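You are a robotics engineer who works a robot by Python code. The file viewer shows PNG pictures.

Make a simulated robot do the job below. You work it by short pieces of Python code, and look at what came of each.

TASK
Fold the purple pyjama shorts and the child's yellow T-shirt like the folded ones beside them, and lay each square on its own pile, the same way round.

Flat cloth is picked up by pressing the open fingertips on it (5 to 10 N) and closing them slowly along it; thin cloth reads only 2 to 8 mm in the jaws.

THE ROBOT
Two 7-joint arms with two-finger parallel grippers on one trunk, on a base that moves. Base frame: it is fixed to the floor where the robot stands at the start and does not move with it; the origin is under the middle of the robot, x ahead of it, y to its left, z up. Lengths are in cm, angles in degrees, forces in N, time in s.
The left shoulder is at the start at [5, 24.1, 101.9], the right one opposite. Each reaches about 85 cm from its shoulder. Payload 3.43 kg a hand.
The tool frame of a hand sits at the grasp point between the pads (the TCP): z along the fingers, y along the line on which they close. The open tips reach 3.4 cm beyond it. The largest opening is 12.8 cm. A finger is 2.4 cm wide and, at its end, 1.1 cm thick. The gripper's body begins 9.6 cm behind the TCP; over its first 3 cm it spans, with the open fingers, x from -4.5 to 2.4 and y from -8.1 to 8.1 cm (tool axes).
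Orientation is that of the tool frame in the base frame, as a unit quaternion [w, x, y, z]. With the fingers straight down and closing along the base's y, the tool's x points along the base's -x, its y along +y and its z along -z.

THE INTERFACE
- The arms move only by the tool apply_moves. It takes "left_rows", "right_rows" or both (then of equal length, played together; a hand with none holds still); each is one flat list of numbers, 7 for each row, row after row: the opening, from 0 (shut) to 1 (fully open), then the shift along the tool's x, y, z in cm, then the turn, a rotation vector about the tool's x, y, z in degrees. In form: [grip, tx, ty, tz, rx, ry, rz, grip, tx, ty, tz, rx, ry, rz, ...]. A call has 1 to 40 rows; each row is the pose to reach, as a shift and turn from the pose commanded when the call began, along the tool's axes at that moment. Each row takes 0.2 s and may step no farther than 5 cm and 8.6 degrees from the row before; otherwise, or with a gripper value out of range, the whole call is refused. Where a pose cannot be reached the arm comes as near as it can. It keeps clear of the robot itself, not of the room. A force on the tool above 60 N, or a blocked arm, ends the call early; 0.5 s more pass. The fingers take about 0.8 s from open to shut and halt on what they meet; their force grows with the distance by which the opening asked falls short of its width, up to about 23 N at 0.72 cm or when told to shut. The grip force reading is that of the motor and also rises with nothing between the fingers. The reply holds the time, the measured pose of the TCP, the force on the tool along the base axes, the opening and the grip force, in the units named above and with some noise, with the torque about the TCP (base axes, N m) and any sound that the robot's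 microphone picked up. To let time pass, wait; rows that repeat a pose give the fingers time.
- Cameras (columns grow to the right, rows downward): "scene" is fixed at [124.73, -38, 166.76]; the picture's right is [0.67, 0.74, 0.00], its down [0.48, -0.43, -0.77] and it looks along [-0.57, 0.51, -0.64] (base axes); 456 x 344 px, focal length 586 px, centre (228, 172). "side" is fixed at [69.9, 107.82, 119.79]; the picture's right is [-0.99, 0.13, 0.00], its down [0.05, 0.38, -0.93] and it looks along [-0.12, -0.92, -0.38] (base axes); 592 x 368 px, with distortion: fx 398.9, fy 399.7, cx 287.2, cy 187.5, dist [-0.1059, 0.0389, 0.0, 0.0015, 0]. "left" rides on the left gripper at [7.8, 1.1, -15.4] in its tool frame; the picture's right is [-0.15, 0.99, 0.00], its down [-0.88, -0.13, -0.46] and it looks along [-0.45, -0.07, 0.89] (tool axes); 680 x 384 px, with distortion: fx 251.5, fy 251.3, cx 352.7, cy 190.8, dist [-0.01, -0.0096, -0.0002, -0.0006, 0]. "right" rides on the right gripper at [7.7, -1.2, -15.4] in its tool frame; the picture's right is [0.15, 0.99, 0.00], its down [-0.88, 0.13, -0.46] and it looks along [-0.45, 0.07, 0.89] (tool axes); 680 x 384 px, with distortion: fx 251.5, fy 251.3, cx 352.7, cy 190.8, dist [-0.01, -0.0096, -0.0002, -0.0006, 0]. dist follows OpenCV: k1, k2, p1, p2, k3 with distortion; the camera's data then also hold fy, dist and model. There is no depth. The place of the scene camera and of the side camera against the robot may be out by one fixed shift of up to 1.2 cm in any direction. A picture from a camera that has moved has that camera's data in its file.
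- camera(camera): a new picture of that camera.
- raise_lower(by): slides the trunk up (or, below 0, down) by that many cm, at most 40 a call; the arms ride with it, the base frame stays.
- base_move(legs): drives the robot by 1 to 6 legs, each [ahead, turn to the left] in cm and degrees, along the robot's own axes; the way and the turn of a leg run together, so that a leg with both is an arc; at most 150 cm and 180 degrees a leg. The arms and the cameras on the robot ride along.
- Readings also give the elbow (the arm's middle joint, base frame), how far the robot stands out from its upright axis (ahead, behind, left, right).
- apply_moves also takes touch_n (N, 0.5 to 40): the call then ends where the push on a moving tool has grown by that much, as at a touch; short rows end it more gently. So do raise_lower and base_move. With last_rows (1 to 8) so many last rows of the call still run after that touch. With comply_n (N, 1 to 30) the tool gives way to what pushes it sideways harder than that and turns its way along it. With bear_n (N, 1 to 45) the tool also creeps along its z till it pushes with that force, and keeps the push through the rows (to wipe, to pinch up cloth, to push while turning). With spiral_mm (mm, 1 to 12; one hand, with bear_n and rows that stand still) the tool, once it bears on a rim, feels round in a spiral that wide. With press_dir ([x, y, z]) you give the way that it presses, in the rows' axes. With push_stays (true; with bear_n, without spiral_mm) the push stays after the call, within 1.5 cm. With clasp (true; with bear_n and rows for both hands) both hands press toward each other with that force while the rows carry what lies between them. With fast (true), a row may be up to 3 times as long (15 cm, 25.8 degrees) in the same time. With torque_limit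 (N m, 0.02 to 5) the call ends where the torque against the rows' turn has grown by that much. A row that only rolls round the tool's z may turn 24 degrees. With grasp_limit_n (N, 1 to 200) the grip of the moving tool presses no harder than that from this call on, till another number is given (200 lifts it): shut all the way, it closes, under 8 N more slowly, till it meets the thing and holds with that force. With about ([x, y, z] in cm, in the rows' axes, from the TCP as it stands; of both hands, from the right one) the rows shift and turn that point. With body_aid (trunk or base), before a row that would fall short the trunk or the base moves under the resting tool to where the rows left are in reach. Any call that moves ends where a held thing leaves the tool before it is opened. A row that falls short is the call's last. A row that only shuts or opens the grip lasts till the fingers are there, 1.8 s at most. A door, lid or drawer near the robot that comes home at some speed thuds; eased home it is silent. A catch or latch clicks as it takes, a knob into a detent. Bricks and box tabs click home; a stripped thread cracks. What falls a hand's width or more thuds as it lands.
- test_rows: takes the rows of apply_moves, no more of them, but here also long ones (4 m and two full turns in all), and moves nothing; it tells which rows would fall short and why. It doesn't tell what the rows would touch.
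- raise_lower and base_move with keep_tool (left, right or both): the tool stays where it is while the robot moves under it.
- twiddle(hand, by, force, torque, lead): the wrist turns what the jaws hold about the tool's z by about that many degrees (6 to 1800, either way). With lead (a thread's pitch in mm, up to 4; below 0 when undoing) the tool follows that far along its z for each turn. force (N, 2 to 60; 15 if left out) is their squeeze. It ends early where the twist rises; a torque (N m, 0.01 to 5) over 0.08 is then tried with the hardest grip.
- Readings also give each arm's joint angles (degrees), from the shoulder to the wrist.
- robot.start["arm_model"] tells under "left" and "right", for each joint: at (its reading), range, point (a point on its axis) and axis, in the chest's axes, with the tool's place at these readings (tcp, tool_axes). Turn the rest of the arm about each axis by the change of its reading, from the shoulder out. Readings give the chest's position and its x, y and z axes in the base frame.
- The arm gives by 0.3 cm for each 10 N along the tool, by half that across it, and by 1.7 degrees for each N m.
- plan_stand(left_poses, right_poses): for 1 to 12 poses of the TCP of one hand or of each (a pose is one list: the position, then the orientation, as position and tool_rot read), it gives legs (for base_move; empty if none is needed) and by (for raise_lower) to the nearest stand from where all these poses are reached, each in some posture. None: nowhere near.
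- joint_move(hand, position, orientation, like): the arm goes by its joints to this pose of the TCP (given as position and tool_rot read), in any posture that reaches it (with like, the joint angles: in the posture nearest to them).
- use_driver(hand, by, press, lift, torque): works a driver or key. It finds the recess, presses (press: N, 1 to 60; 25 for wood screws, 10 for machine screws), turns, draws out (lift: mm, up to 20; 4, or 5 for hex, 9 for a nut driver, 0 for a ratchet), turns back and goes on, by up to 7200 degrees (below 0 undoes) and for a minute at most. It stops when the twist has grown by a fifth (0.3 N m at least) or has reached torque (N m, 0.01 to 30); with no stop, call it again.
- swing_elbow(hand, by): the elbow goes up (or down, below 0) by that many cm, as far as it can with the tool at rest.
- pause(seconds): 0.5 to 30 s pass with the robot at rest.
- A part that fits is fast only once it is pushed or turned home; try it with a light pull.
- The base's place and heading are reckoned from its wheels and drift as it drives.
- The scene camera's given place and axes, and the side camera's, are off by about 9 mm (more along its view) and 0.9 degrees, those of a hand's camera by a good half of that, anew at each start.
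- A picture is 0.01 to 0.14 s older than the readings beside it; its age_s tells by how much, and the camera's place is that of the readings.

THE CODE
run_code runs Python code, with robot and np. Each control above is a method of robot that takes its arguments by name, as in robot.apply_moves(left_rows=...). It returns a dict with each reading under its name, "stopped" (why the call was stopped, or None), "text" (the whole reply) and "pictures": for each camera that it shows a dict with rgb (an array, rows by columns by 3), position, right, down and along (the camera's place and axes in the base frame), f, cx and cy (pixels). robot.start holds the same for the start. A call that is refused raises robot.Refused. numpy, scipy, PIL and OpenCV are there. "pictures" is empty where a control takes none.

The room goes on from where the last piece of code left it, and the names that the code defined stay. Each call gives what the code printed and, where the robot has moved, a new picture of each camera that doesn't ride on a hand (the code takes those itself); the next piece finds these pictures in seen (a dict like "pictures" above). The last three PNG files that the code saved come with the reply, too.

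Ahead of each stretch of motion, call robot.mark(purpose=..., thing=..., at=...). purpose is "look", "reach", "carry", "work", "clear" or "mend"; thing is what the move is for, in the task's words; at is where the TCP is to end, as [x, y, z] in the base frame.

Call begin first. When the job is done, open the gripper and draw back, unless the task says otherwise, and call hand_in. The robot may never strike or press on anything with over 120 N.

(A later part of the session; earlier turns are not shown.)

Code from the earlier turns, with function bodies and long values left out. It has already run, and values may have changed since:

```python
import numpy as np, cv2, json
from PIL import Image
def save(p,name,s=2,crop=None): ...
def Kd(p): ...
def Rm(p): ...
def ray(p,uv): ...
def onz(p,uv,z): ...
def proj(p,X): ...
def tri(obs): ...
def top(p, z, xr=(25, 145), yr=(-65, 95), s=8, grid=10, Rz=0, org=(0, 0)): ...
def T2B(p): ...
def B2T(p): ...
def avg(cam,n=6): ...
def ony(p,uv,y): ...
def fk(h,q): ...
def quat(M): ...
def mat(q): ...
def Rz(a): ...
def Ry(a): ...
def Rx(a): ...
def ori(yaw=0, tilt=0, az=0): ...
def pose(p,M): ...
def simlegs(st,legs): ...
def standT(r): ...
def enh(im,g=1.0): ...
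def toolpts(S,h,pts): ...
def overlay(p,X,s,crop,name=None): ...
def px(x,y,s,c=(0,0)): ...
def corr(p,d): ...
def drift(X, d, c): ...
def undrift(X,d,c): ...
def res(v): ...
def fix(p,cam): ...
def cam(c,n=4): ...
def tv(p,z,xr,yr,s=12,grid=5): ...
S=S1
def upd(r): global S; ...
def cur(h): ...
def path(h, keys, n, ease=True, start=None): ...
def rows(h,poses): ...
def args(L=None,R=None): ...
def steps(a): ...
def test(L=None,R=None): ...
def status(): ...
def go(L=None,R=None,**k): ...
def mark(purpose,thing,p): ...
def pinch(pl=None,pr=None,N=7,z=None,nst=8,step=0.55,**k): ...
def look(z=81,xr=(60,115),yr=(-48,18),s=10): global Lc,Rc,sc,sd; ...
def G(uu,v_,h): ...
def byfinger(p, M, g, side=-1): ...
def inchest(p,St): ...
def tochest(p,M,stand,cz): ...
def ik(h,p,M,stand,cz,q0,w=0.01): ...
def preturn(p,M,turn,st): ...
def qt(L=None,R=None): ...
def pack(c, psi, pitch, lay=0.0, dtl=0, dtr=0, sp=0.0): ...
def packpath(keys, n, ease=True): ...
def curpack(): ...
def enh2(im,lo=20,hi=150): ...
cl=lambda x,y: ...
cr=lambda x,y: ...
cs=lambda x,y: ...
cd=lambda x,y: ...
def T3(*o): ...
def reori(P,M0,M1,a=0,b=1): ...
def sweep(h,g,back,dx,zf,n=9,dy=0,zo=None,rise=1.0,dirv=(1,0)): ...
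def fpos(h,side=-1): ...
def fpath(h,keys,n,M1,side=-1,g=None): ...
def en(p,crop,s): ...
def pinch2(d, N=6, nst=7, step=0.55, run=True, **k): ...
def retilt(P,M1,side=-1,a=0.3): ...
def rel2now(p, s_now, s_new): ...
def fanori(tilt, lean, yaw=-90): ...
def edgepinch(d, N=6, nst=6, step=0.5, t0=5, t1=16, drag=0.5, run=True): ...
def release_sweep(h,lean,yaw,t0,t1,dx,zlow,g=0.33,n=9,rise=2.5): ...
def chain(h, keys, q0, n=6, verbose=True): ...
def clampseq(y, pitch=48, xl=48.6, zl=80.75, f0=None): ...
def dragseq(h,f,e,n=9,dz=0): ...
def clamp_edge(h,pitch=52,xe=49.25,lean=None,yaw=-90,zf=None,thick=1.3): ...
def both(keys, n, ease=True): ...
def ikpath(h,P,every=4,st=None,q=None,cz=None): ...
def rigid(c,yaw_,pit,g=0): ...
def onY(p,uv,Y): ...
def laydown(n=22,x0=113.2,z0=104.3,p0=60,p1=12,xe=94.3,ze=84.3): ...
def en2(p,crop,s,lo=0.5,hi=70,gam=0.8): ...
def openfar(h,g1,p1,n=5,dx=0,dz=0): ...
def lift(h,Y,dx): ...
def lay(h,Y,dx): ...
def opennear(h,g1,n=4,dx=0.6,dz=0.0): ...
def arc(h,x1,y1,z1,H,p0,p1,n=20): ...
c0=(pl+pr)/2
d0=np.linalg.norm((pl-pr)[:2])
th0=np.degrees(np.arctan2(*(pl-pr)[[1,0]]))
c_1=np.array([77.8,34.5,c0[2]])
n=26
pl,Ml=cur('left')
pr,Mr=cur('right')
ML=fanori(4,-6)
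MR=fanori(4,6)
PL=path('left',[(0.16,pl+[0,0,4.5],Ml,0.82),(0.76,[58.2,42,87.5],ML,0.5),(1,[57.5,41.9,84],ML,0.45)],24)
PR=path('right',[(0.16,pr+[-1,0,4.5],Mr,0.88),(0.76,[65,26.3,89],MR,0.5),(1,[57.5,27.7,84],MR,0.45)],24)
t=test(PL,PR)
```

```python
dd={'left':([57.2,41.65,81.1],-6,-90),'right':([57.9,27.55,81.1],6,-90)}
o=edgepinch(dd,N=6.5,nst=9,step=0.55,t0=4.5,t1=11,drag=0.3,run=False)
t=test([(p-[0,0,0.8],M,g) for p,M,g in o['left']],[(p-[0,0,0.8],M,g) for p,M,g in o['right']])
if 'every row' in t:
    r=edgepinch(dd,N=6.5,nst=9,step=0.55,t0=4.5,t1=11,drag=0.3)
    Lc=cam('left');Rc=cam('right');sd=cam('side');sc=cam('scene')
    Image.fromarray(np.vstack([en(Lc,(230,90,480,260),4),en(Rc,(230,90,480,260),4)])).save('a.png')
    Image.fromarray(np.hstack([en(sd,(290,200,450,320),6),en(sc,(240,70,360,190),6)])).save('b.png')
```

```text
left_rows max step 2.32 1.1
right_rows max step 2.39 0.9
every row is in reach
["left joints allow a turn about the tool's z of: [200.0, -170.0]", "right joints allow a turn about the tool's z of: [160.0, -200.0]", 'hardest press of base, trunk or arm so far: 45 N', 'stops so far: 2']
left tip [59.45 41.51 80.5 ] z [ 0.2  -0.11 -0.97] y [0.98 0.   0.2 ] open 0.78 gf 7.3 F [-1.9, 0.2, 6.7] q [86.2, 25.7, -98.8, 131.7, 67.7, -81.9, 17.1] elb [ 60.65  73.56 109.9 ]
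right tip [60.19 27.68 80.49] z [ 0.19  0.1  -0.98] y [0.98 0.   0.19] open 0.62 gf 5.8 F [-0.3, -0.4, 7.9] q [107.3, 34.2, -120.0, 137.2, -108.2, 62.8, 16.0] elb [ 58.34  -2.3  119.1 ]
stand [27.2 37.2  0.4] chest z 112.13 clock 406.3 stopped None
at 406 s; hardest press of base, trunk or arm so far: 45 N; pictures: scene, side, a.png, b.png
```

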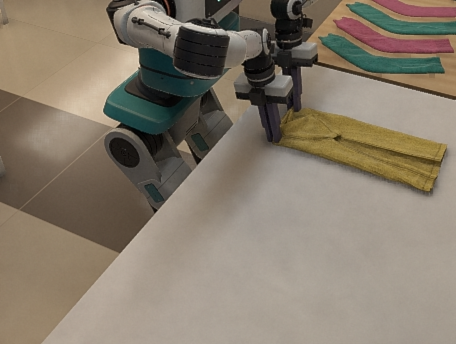

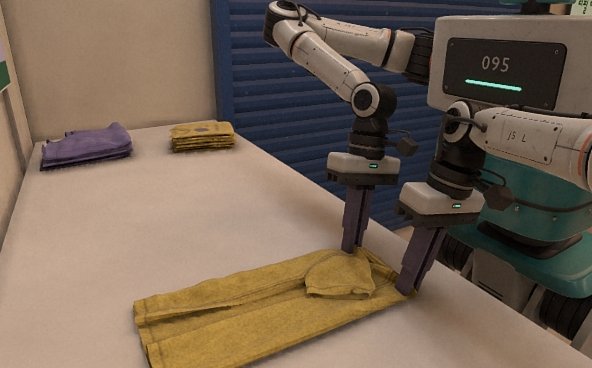

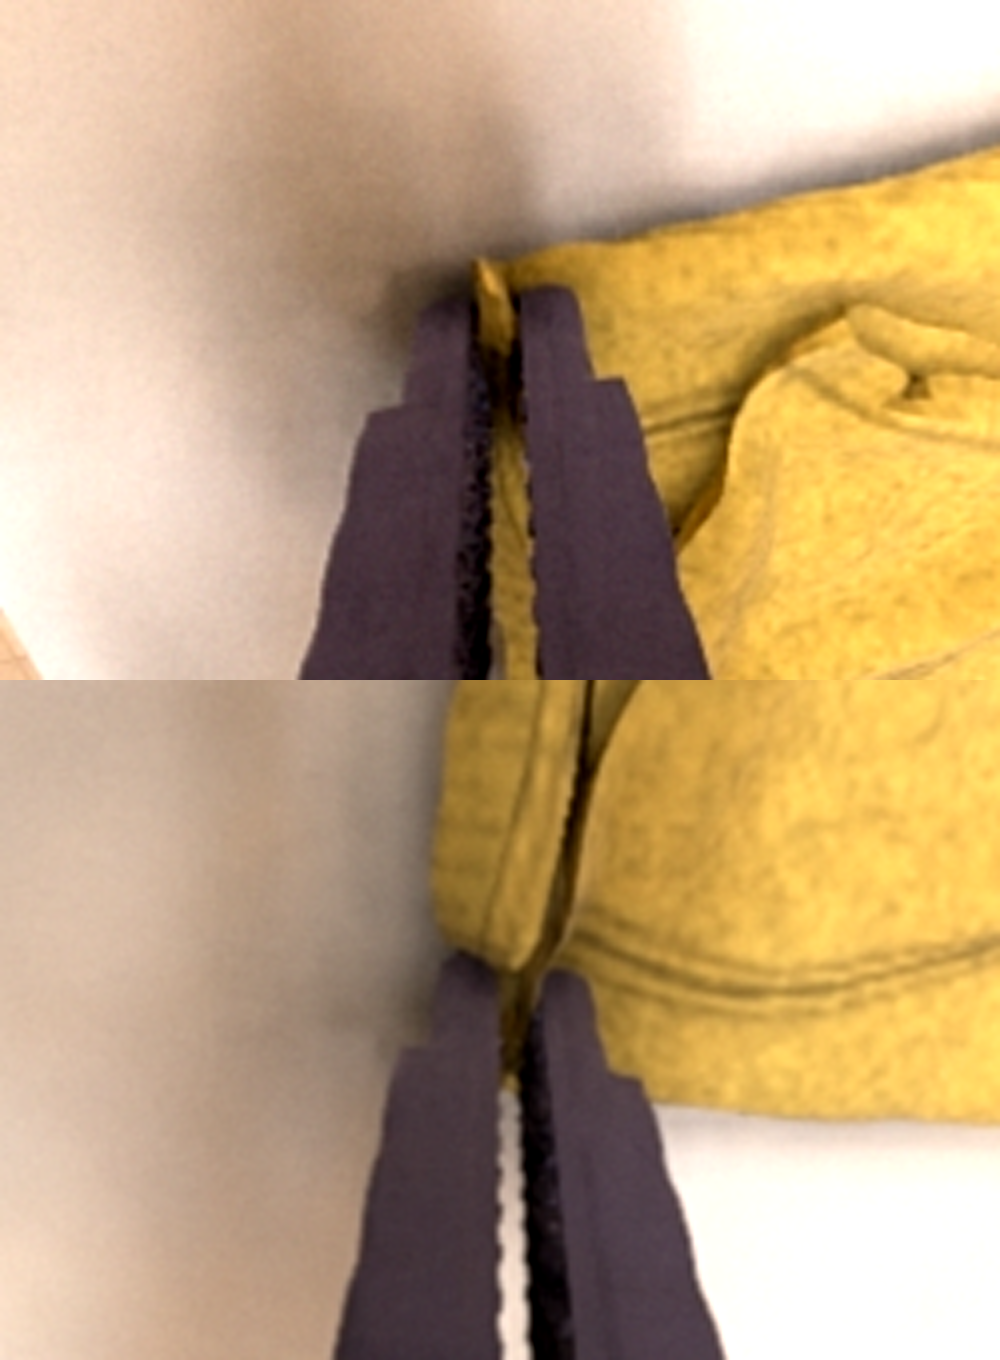

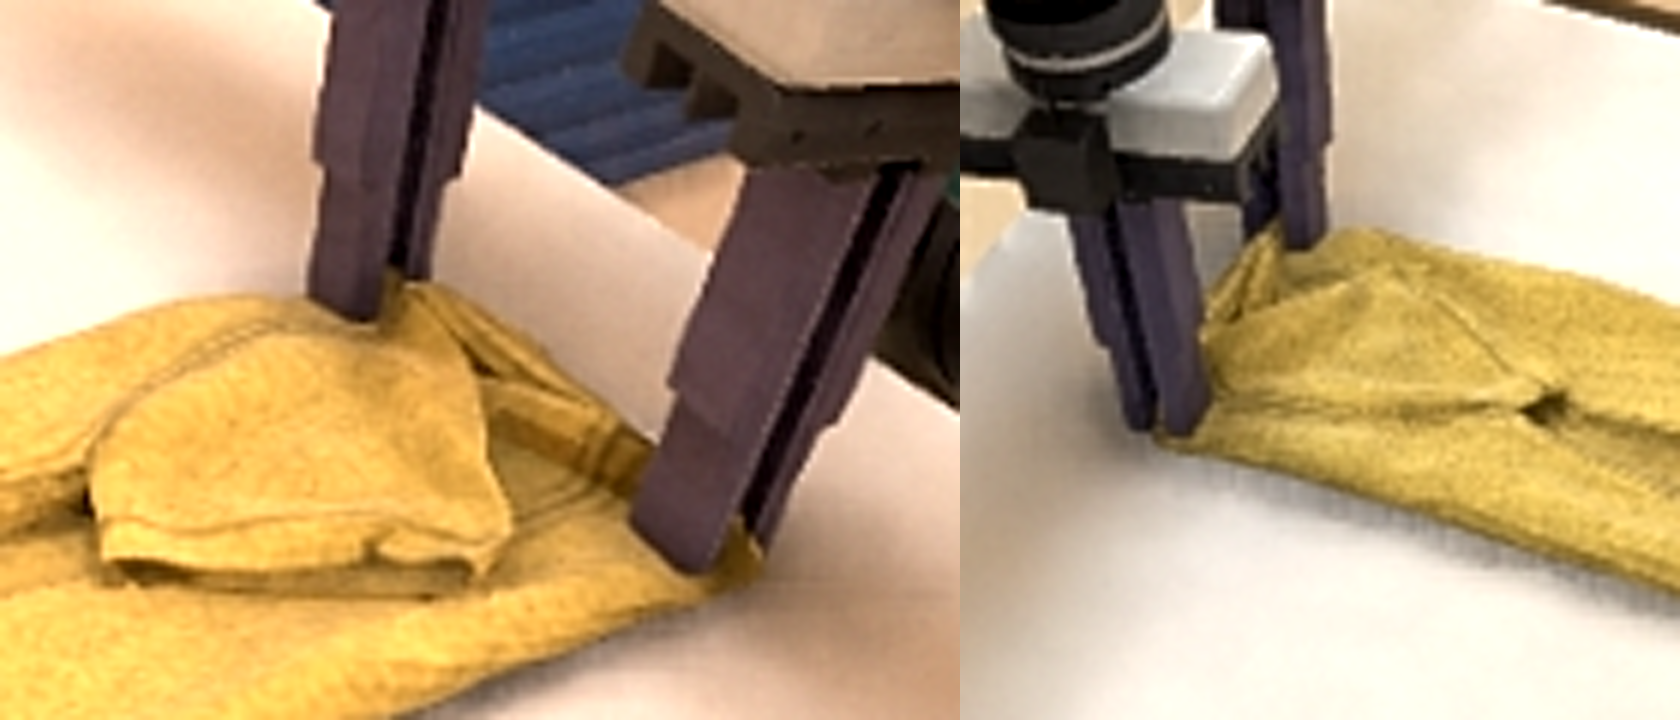

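```python
def half(h,Y0,Y1,x1,ln):
    p,M=cur(h)
    return path(h,[(0.2,[p[0]+3,Y0,87.5],fanori(8,ln),0),(0.48,[73.5,(Y0+Y1)/2,95.2],fanori(0,ln),0),(0.64,[80.5,Y1,93.3],fanori(0,ln),0),(0.86,[x1-3.2,Y1,86.2],fanori(6,ln),0),(1,[x1,Y1,82.5],fanori(11,ln),0)],26)
PL=half('left',41.7,42.1,91.7,-6);PR=half('right',27.5,27.8,91.5,6)
ikpath('left',PL,6);t=test(PL,PR)
if 'every row' in t:
    mark('work',"child's yellow T-shirt",PL[-1][0]);go(PL,PR)
    look(81.5,(66,106),(18,52),13)
```

```text
left [62. 42. 87.] [ 93.  28. -90. 125.  84. -85.   6.] 0.0 [ 60.  75. 114.]
  left [72. 42. 95.] [ 98.  23. -83.  94.  99. -94. -19.] 0.0 [ 61.  72. 116.]
  left [84. 42. 91.] [ 94.  13. -86.  63.  93. -90. -40.] 0.0 [ 63.  67. 114.]
  left [91. 42. 84.] [ 88.   7. -90.  49.  87. -77. -49.] 0.0 [ 63.  63. 111.]
  left [92. 42. 82.] [ 87.   6. -90.  48.  85. -75. -49.] 0.0 [ 63.  63. 110.]
left_rows max step 2.54 1.3
right_rows max step 2.41 1.3
every row is in reach
["left joints allow a turn about the tool's z of: [120.0, -220.0]", "right joints allow a turn about the tool's z of: [230.0, -120.0]", 'hardest press of base, trunk or arm so far: 45 N', 'stops so far: 2']
left tip [91.72 42.07 82.18] z [ 0.19 -0.1  -0.98] y [ 0.98 -0.01  0.19] open 0.65 gf 5.1 F [0.7, -2.2, 1.2] q [86.3, 6.2, -90.4, 48.3, 85.0, -74.9, -48.8] elb [ 63.01  63.26 110.1 ]
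right tip [91.54 27.72 82.28] z [ 0.19  0.1  -0.98] y [ 0.98 -0.01  0.19] open 0.47 gf 22.8 F [-0.1, 2.6, 0.2] q [95.9, 15.3, -110.2, 57.9, -77.8, 65.3, -48.9] elb [ 62.85   7.34 114.5 ]
stand [27.2 37.2  0.4] chest z 112.1 clock 411.9 stopped None
at 412 s; hardest press of base, trunk or arm so far: 45 N; pictures: scene, side, h.png, f.png, t1.png
```

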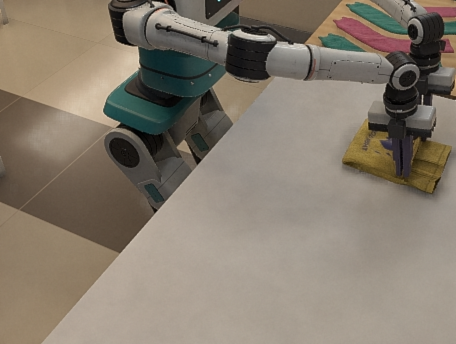

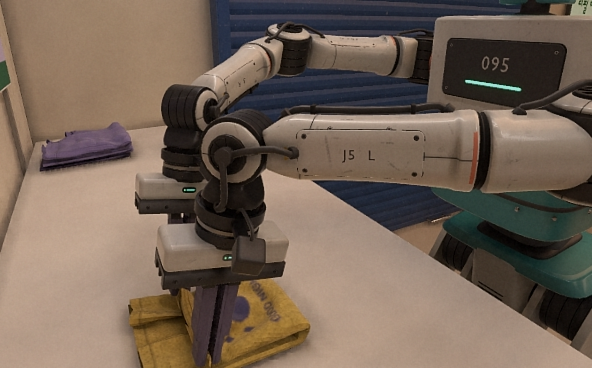

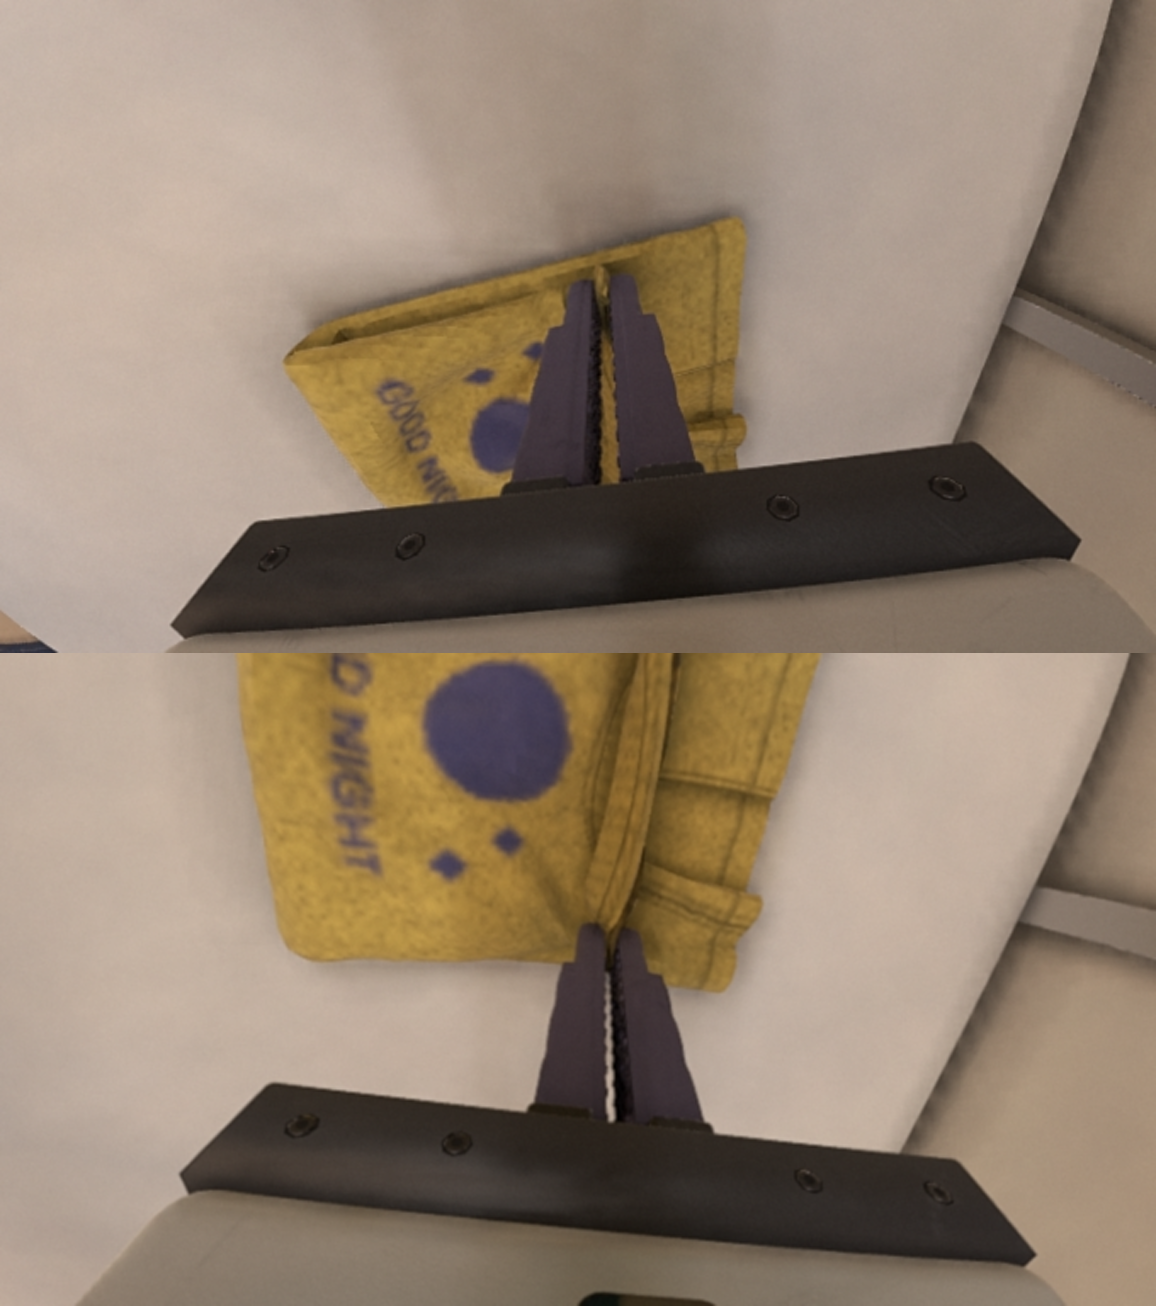

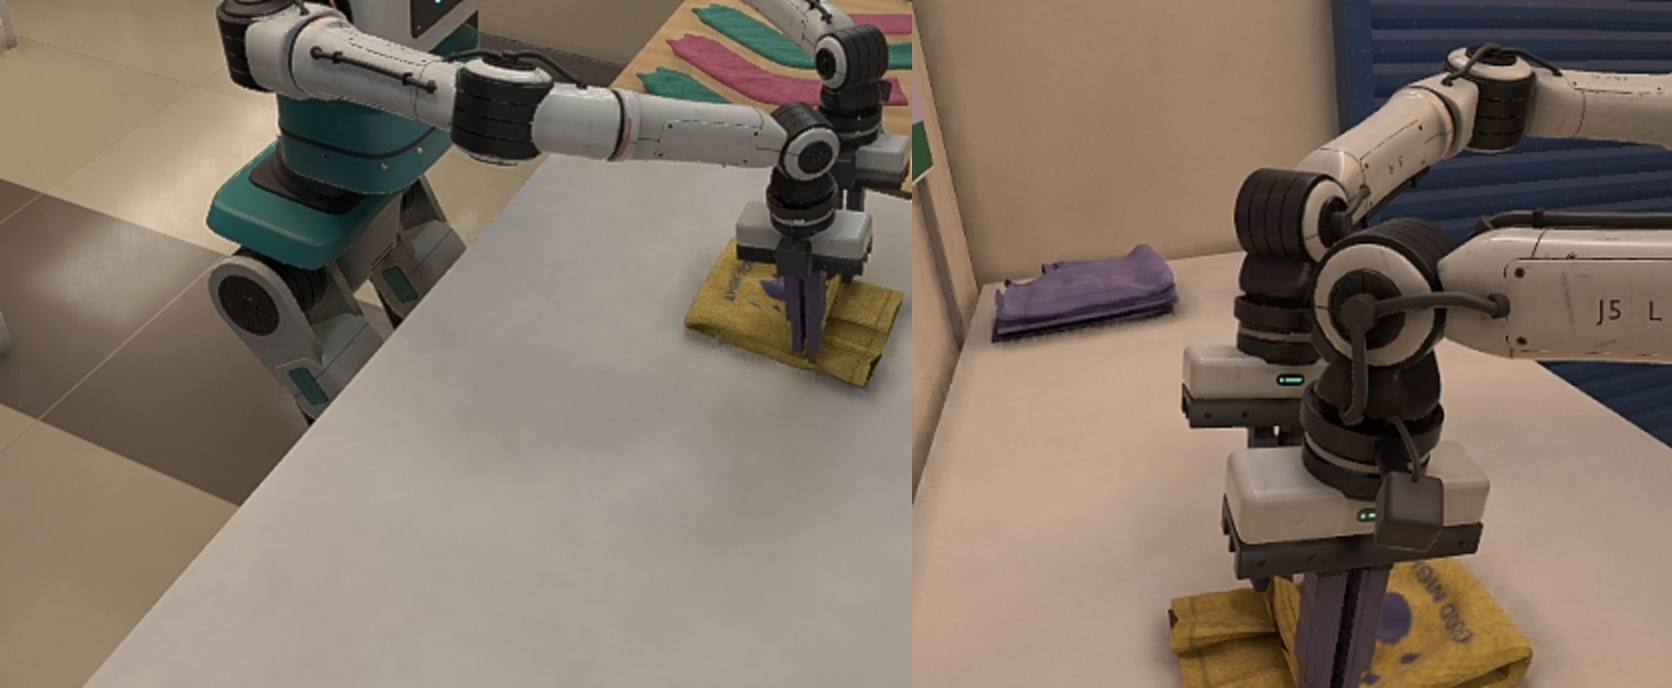

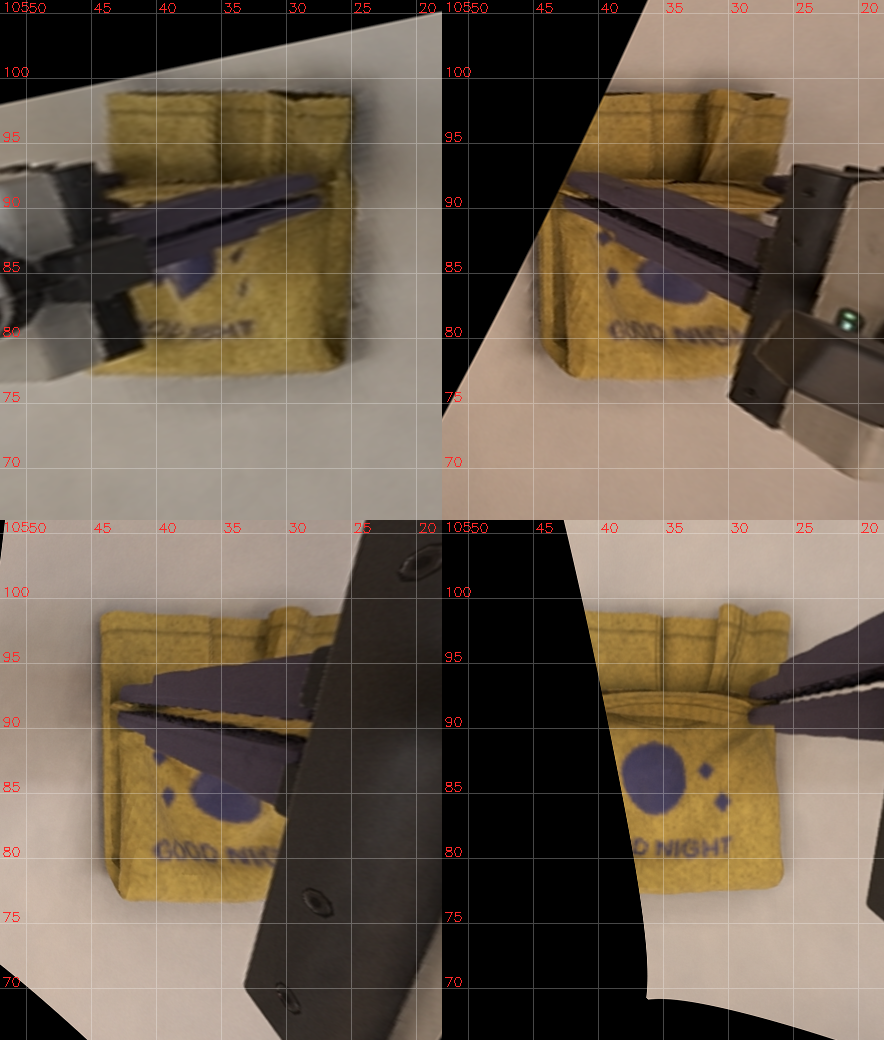

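```python
def rel(h,ln,dx=0.8,g1=0.55,p1=21):
    p,M=cur(h);g0=S[h+'_opening']/12.8;out=[]
    for i in range(2):
        out.append((p+np.array([dx,0,0.1])*(i+1)/2,fanori(11+1.5*(i+1),ln),0))
    f0=out[-1][0]-g0*6.4*out[-1][1][:,1]
    for i in range(5):
        u_=(i+1)/5;gi=g0+(g1-g0)*u_;Mi=fanori(14+(p1-14)*u_,ln);out.append((byfinger(f0+np.array([0.6,0,0.15])*u_,Mi,gi,-1),Mi,gi))
    return out+[out[-1]]
PL=rel('left',-6);PR=rel('right',6);ikpath('left',PL,4);t=test(PL,PR)
if 'every row' in t:
    mark('clear',"child's yellow T-shirt",PL[-1][0]);go(PL,PR)
    look(81.8,(66,106),(18,52),13)
```

```text
left [94. 42. 83.] [ 86.   7. -91.  49.  81. -70. -48.] 0.0 [ 63.  63. 110.]
  left [96. 42. 84.] [ 87.   6. -91.  48.  79. -67. -48.] 0.0 [ 63.  63. 110.]
left_rows max step 0.68 1.6
right_rows max step 0.7 1.7
every row is in reach
["left joints allow a turn about the tool's z of: [120.0, -220.0]", "right joints allow a turn about the tool's z of: [220.0, -120.0]", 'hardest press of base, trunk or arm so far: 45 N', 'stops so far: 2']
left tip [96.13 42.06 83.58] z [ 0.36 -0.1  -0.93] y [0.93 0.   0.36] open 7.07 gf 0.1 F [0.0, -0.6, 2.2] q [86.7, 6.3, -91.0, 48.8, 78.4, -67.5, -46.7] elb [ 63.05  63.36 110.3 ]
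right tip [95.98 27.76 83.72] z [ 0.36  0.11 -0.93] y [0.93 0.01 0.36] open 6.97 gf 0.1 F [-2.2, 0.8, -0.3] q [96.5, 15.4, -111.1, 58.1, -84.1, 57.3, -47.2] elb [ 62.82   7.25 114.8 ]
stand [27.2 37.2  0.4] chest z 112.1 clock 414.0 stopped None
at 414 s; hardest press of base, trunk or arm so far: 45 N; pictures: scene, side, h.png, f.png, t1.png
```

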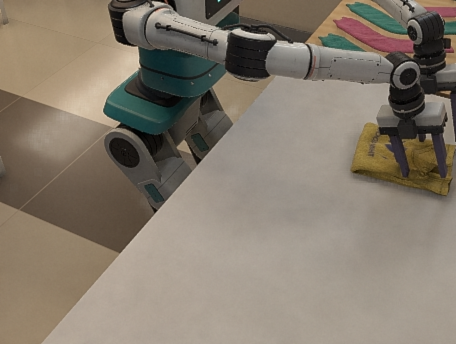

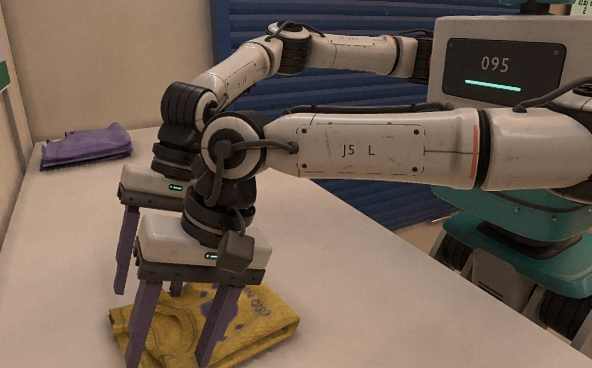

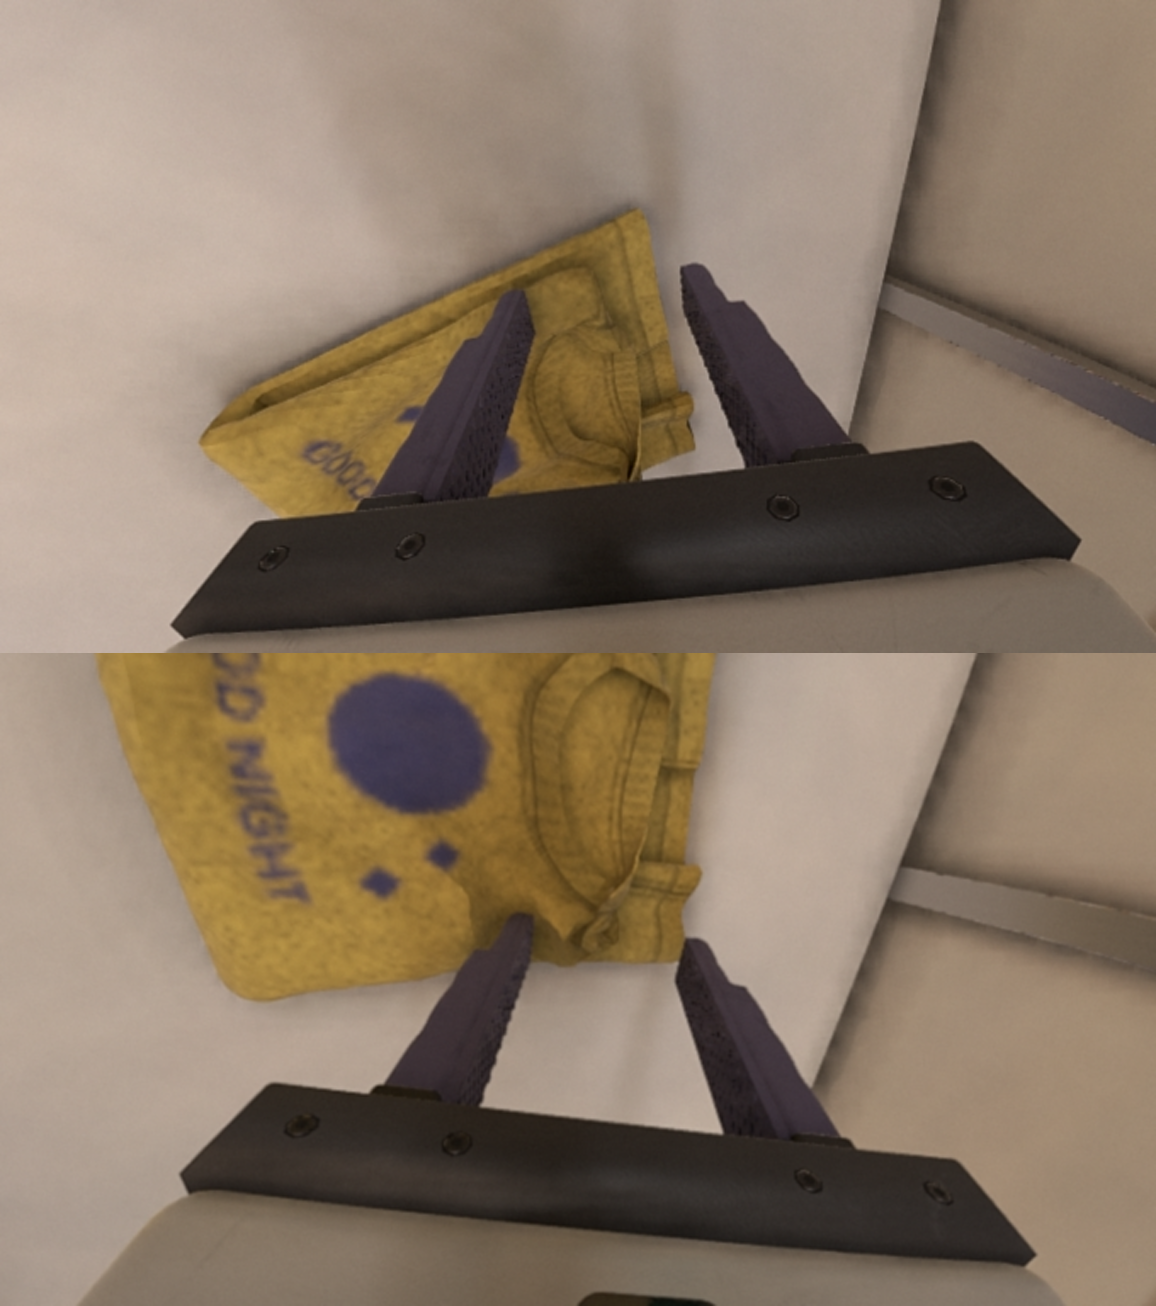

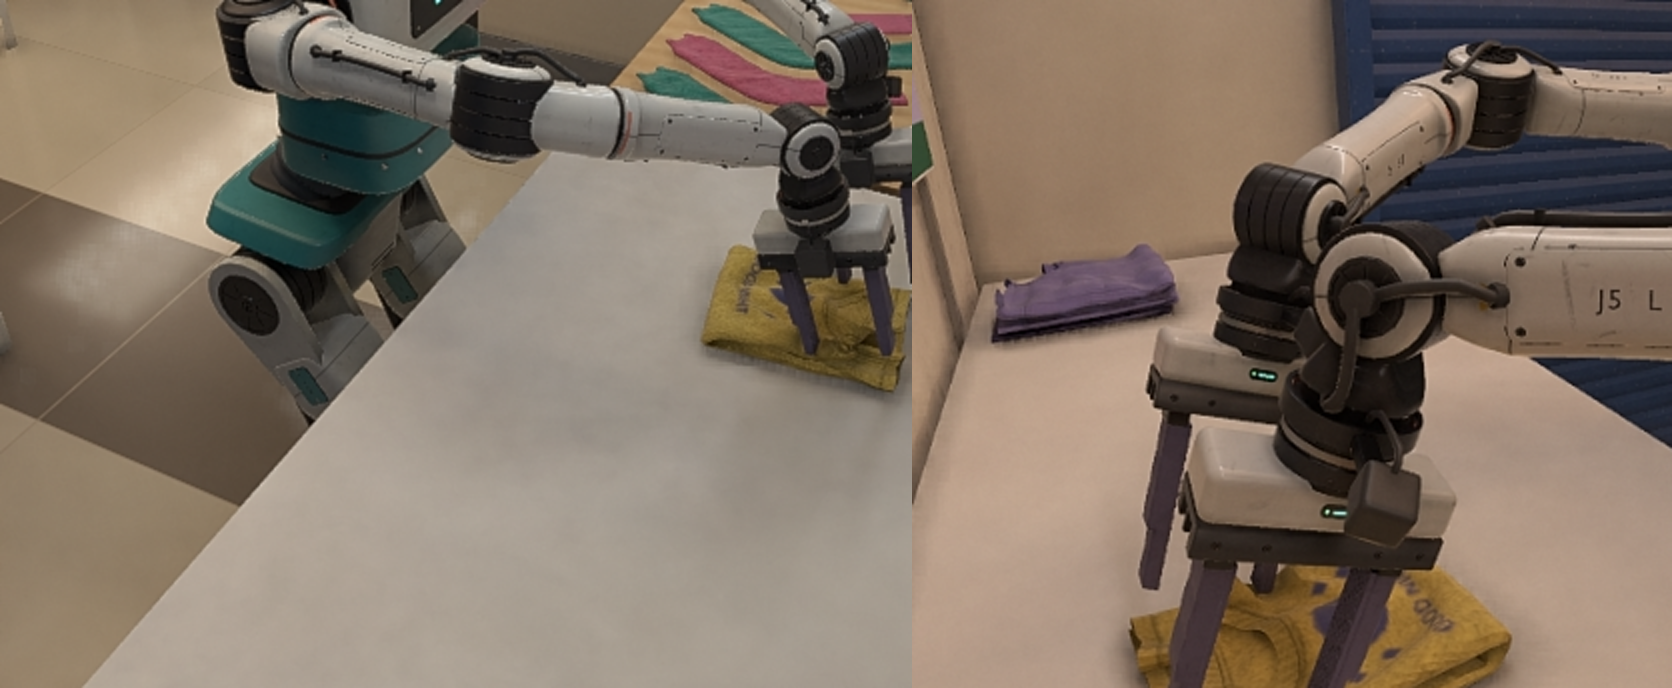

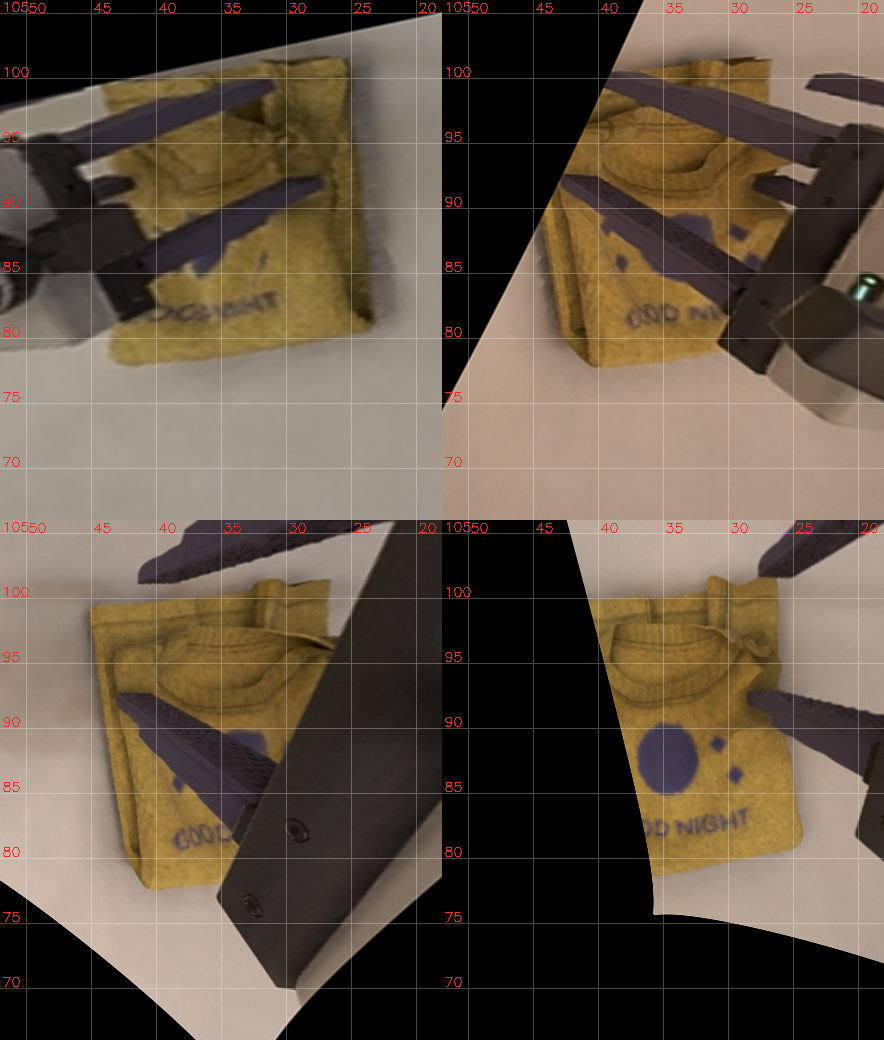

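```python
Lc=cam('left',8);Rc=cam('right',8);sd=cam('side',8);sc=cam('scene',8)
Image.fromarray(en(Rc,(270,0,430,200),6)).save('a.png')
Image.fromarray(en(Lc,(270,110,430,295),6)).save('b.png')
Image.fromarray(np.vstack([en(sc,(345,120,456,200),10),en(sd,(100,278,211,348),10)])).save('c.png')
```

```text
at 414 s; hardest press of base, trunk or arm so far: 45 N; pictures: a.png, b.png, c.png
```

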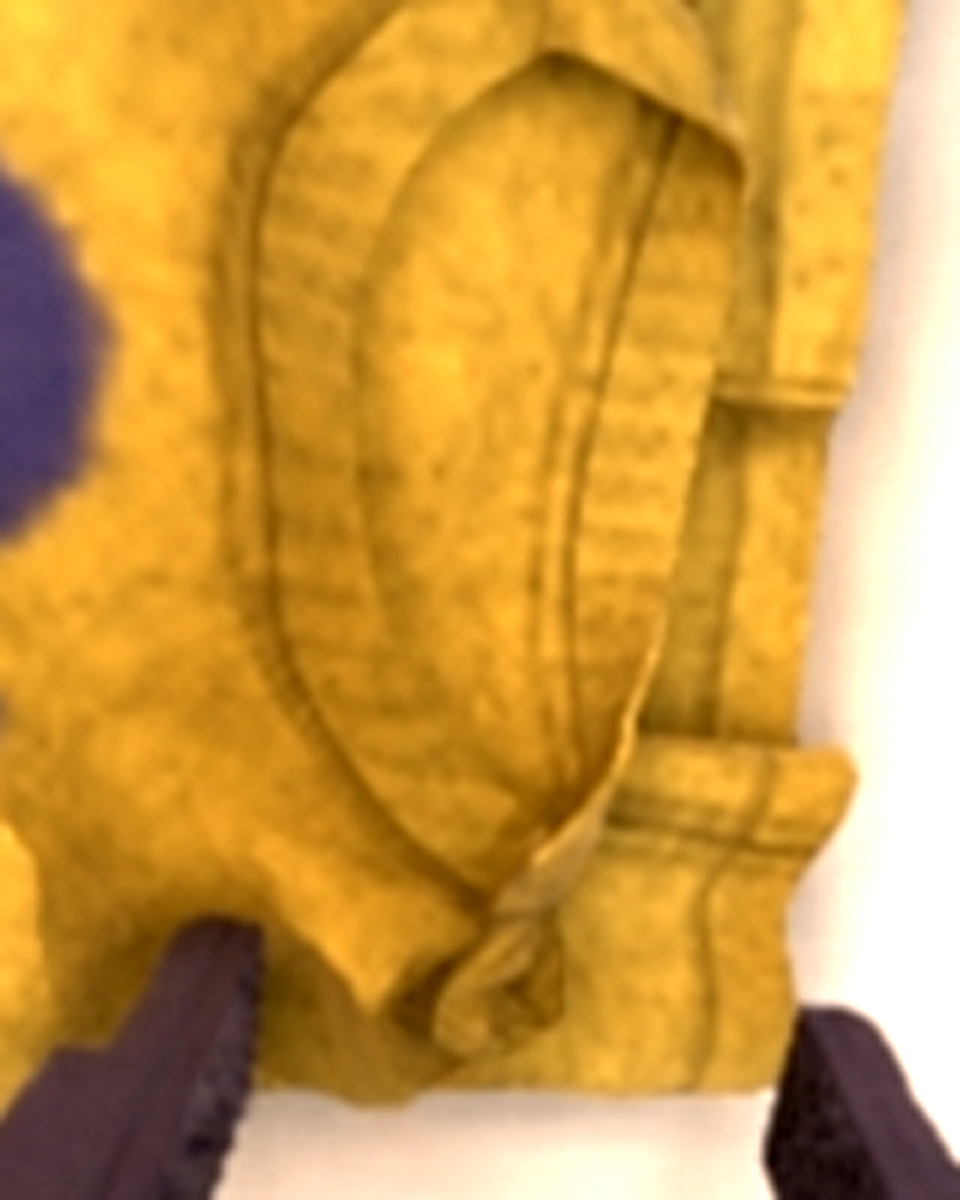

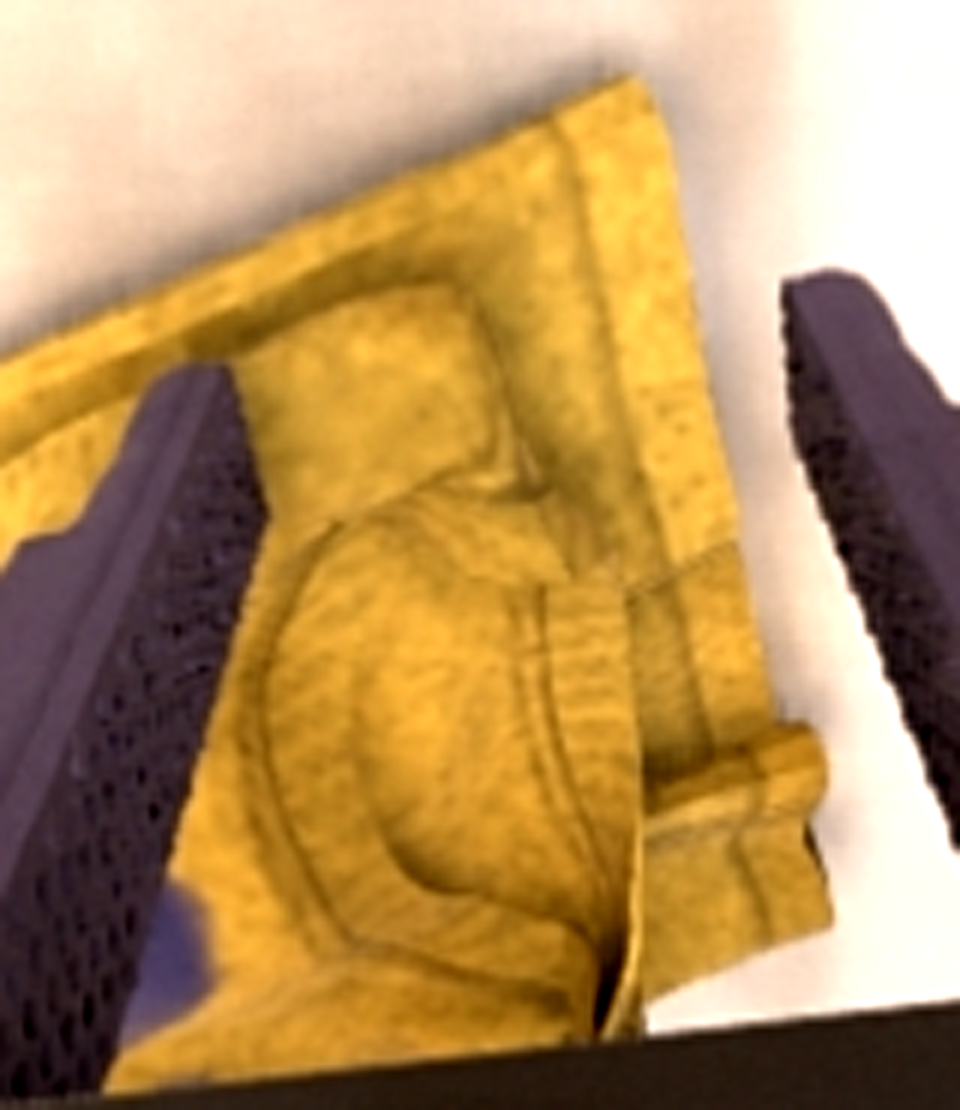

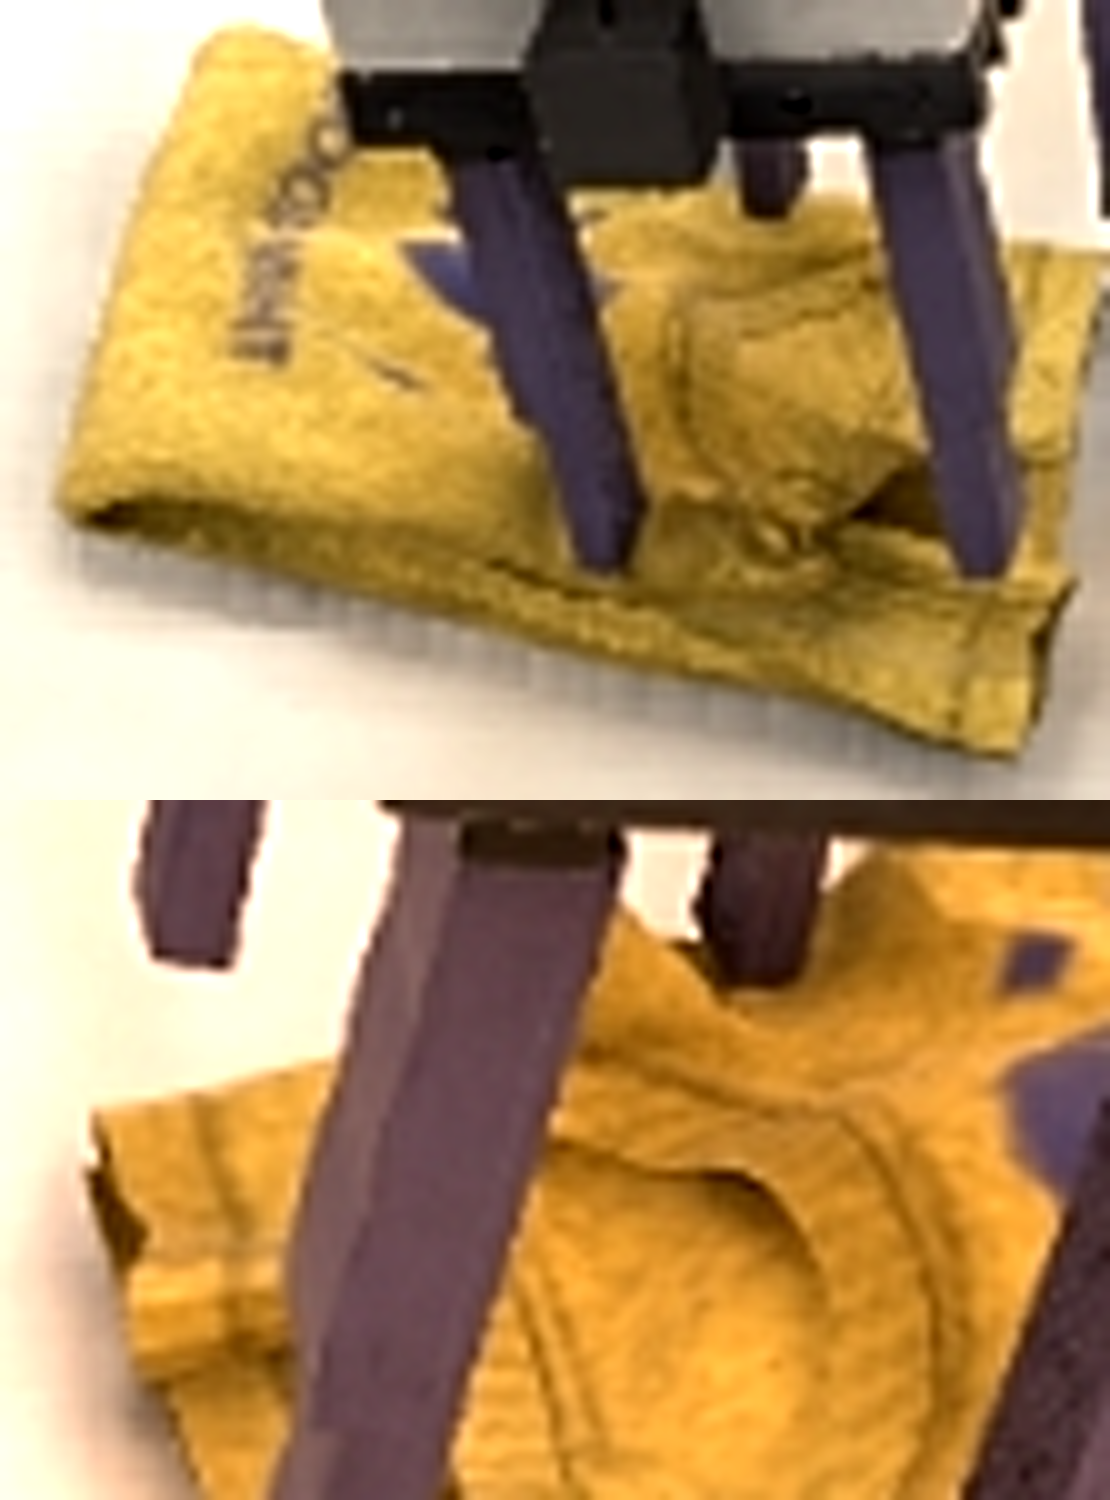

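```python
LN={'left':-6.5,'right':6.5};g=0.72;yw=8.5
cm=np.array([79.2,32.8,0]);ax=Rz(yw)@np.array([1.,0,0]);lt=Rz(yw)@np.array([0,1.,0])
PP={}
for h,sg in(('left',1),('right',-1)):
    p,M=cur(h);M1=fanori(0,LN[h],-90+yw);f=cm+4.1*ax+sg*7.05*lt+[0,0,86.5]
    PP[h]=path(h,[(0.3,p+[-1,0,4.6],fanori(19,LN[h]),0.57),(0.65,(p+byfinger(f,M1,g,1))/2+[-2,0,4.3],fanori(8,LN[h],-86),0.65),(1,byfinger(f,M1,g,1),M1,g)],12)
t=test(PP['left'],PP['right'])
if 'every row' in t:
    mark('reach',"child's yellow T-shirt",PP['left'][-1][0]-[0,0,5]);go(PP['left'],PP['right'])
    look(82,(70,106),(18,52),14)
```

```text
left_rows max step 3.5 3.4
right_rows max step 3.05 3.4
every row is in reach
["left joints allow a turn about the tool's z of: [150.0, -190.0]", "right joints allow a turn about the tool's z of: [230.0, -120.0]", 'hardest press of base, trunk or arm so far: 45 N', 'stops so far: 2']
left tip [77.58 39.71 86.58] z [ 0.02 -0.11 -0.99] y [0.99 0.15 0.  ] open 9.27 gf 0.0 F [0.0, 1.6, 1.0] q [90.4, 16.6, -88.3, 81.4, 91.9, -85.6, -17.1] elb [ 62.25  68.85 112.3 ]
right tip [79.69 25.77 86.46] z [-0.01  0.11 -0.99] y [0.99 0.14 0.  ] open 9.18 gf 0.1 F [-0.7, 1.3, 0.1] q [104.2, 27.8, -109.6, 82.4, -71.1, 75.0, -47.6] elb [ 60.12   0.89 118.3 ]
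stand [27.2 37.2  0.4] chest z 112.02 clock 416.7 stopped None
at 417 s; hardest press of base, trunk or arm so far: 45 N; pictures: scene, side, h.png, f.png, t1.png
```

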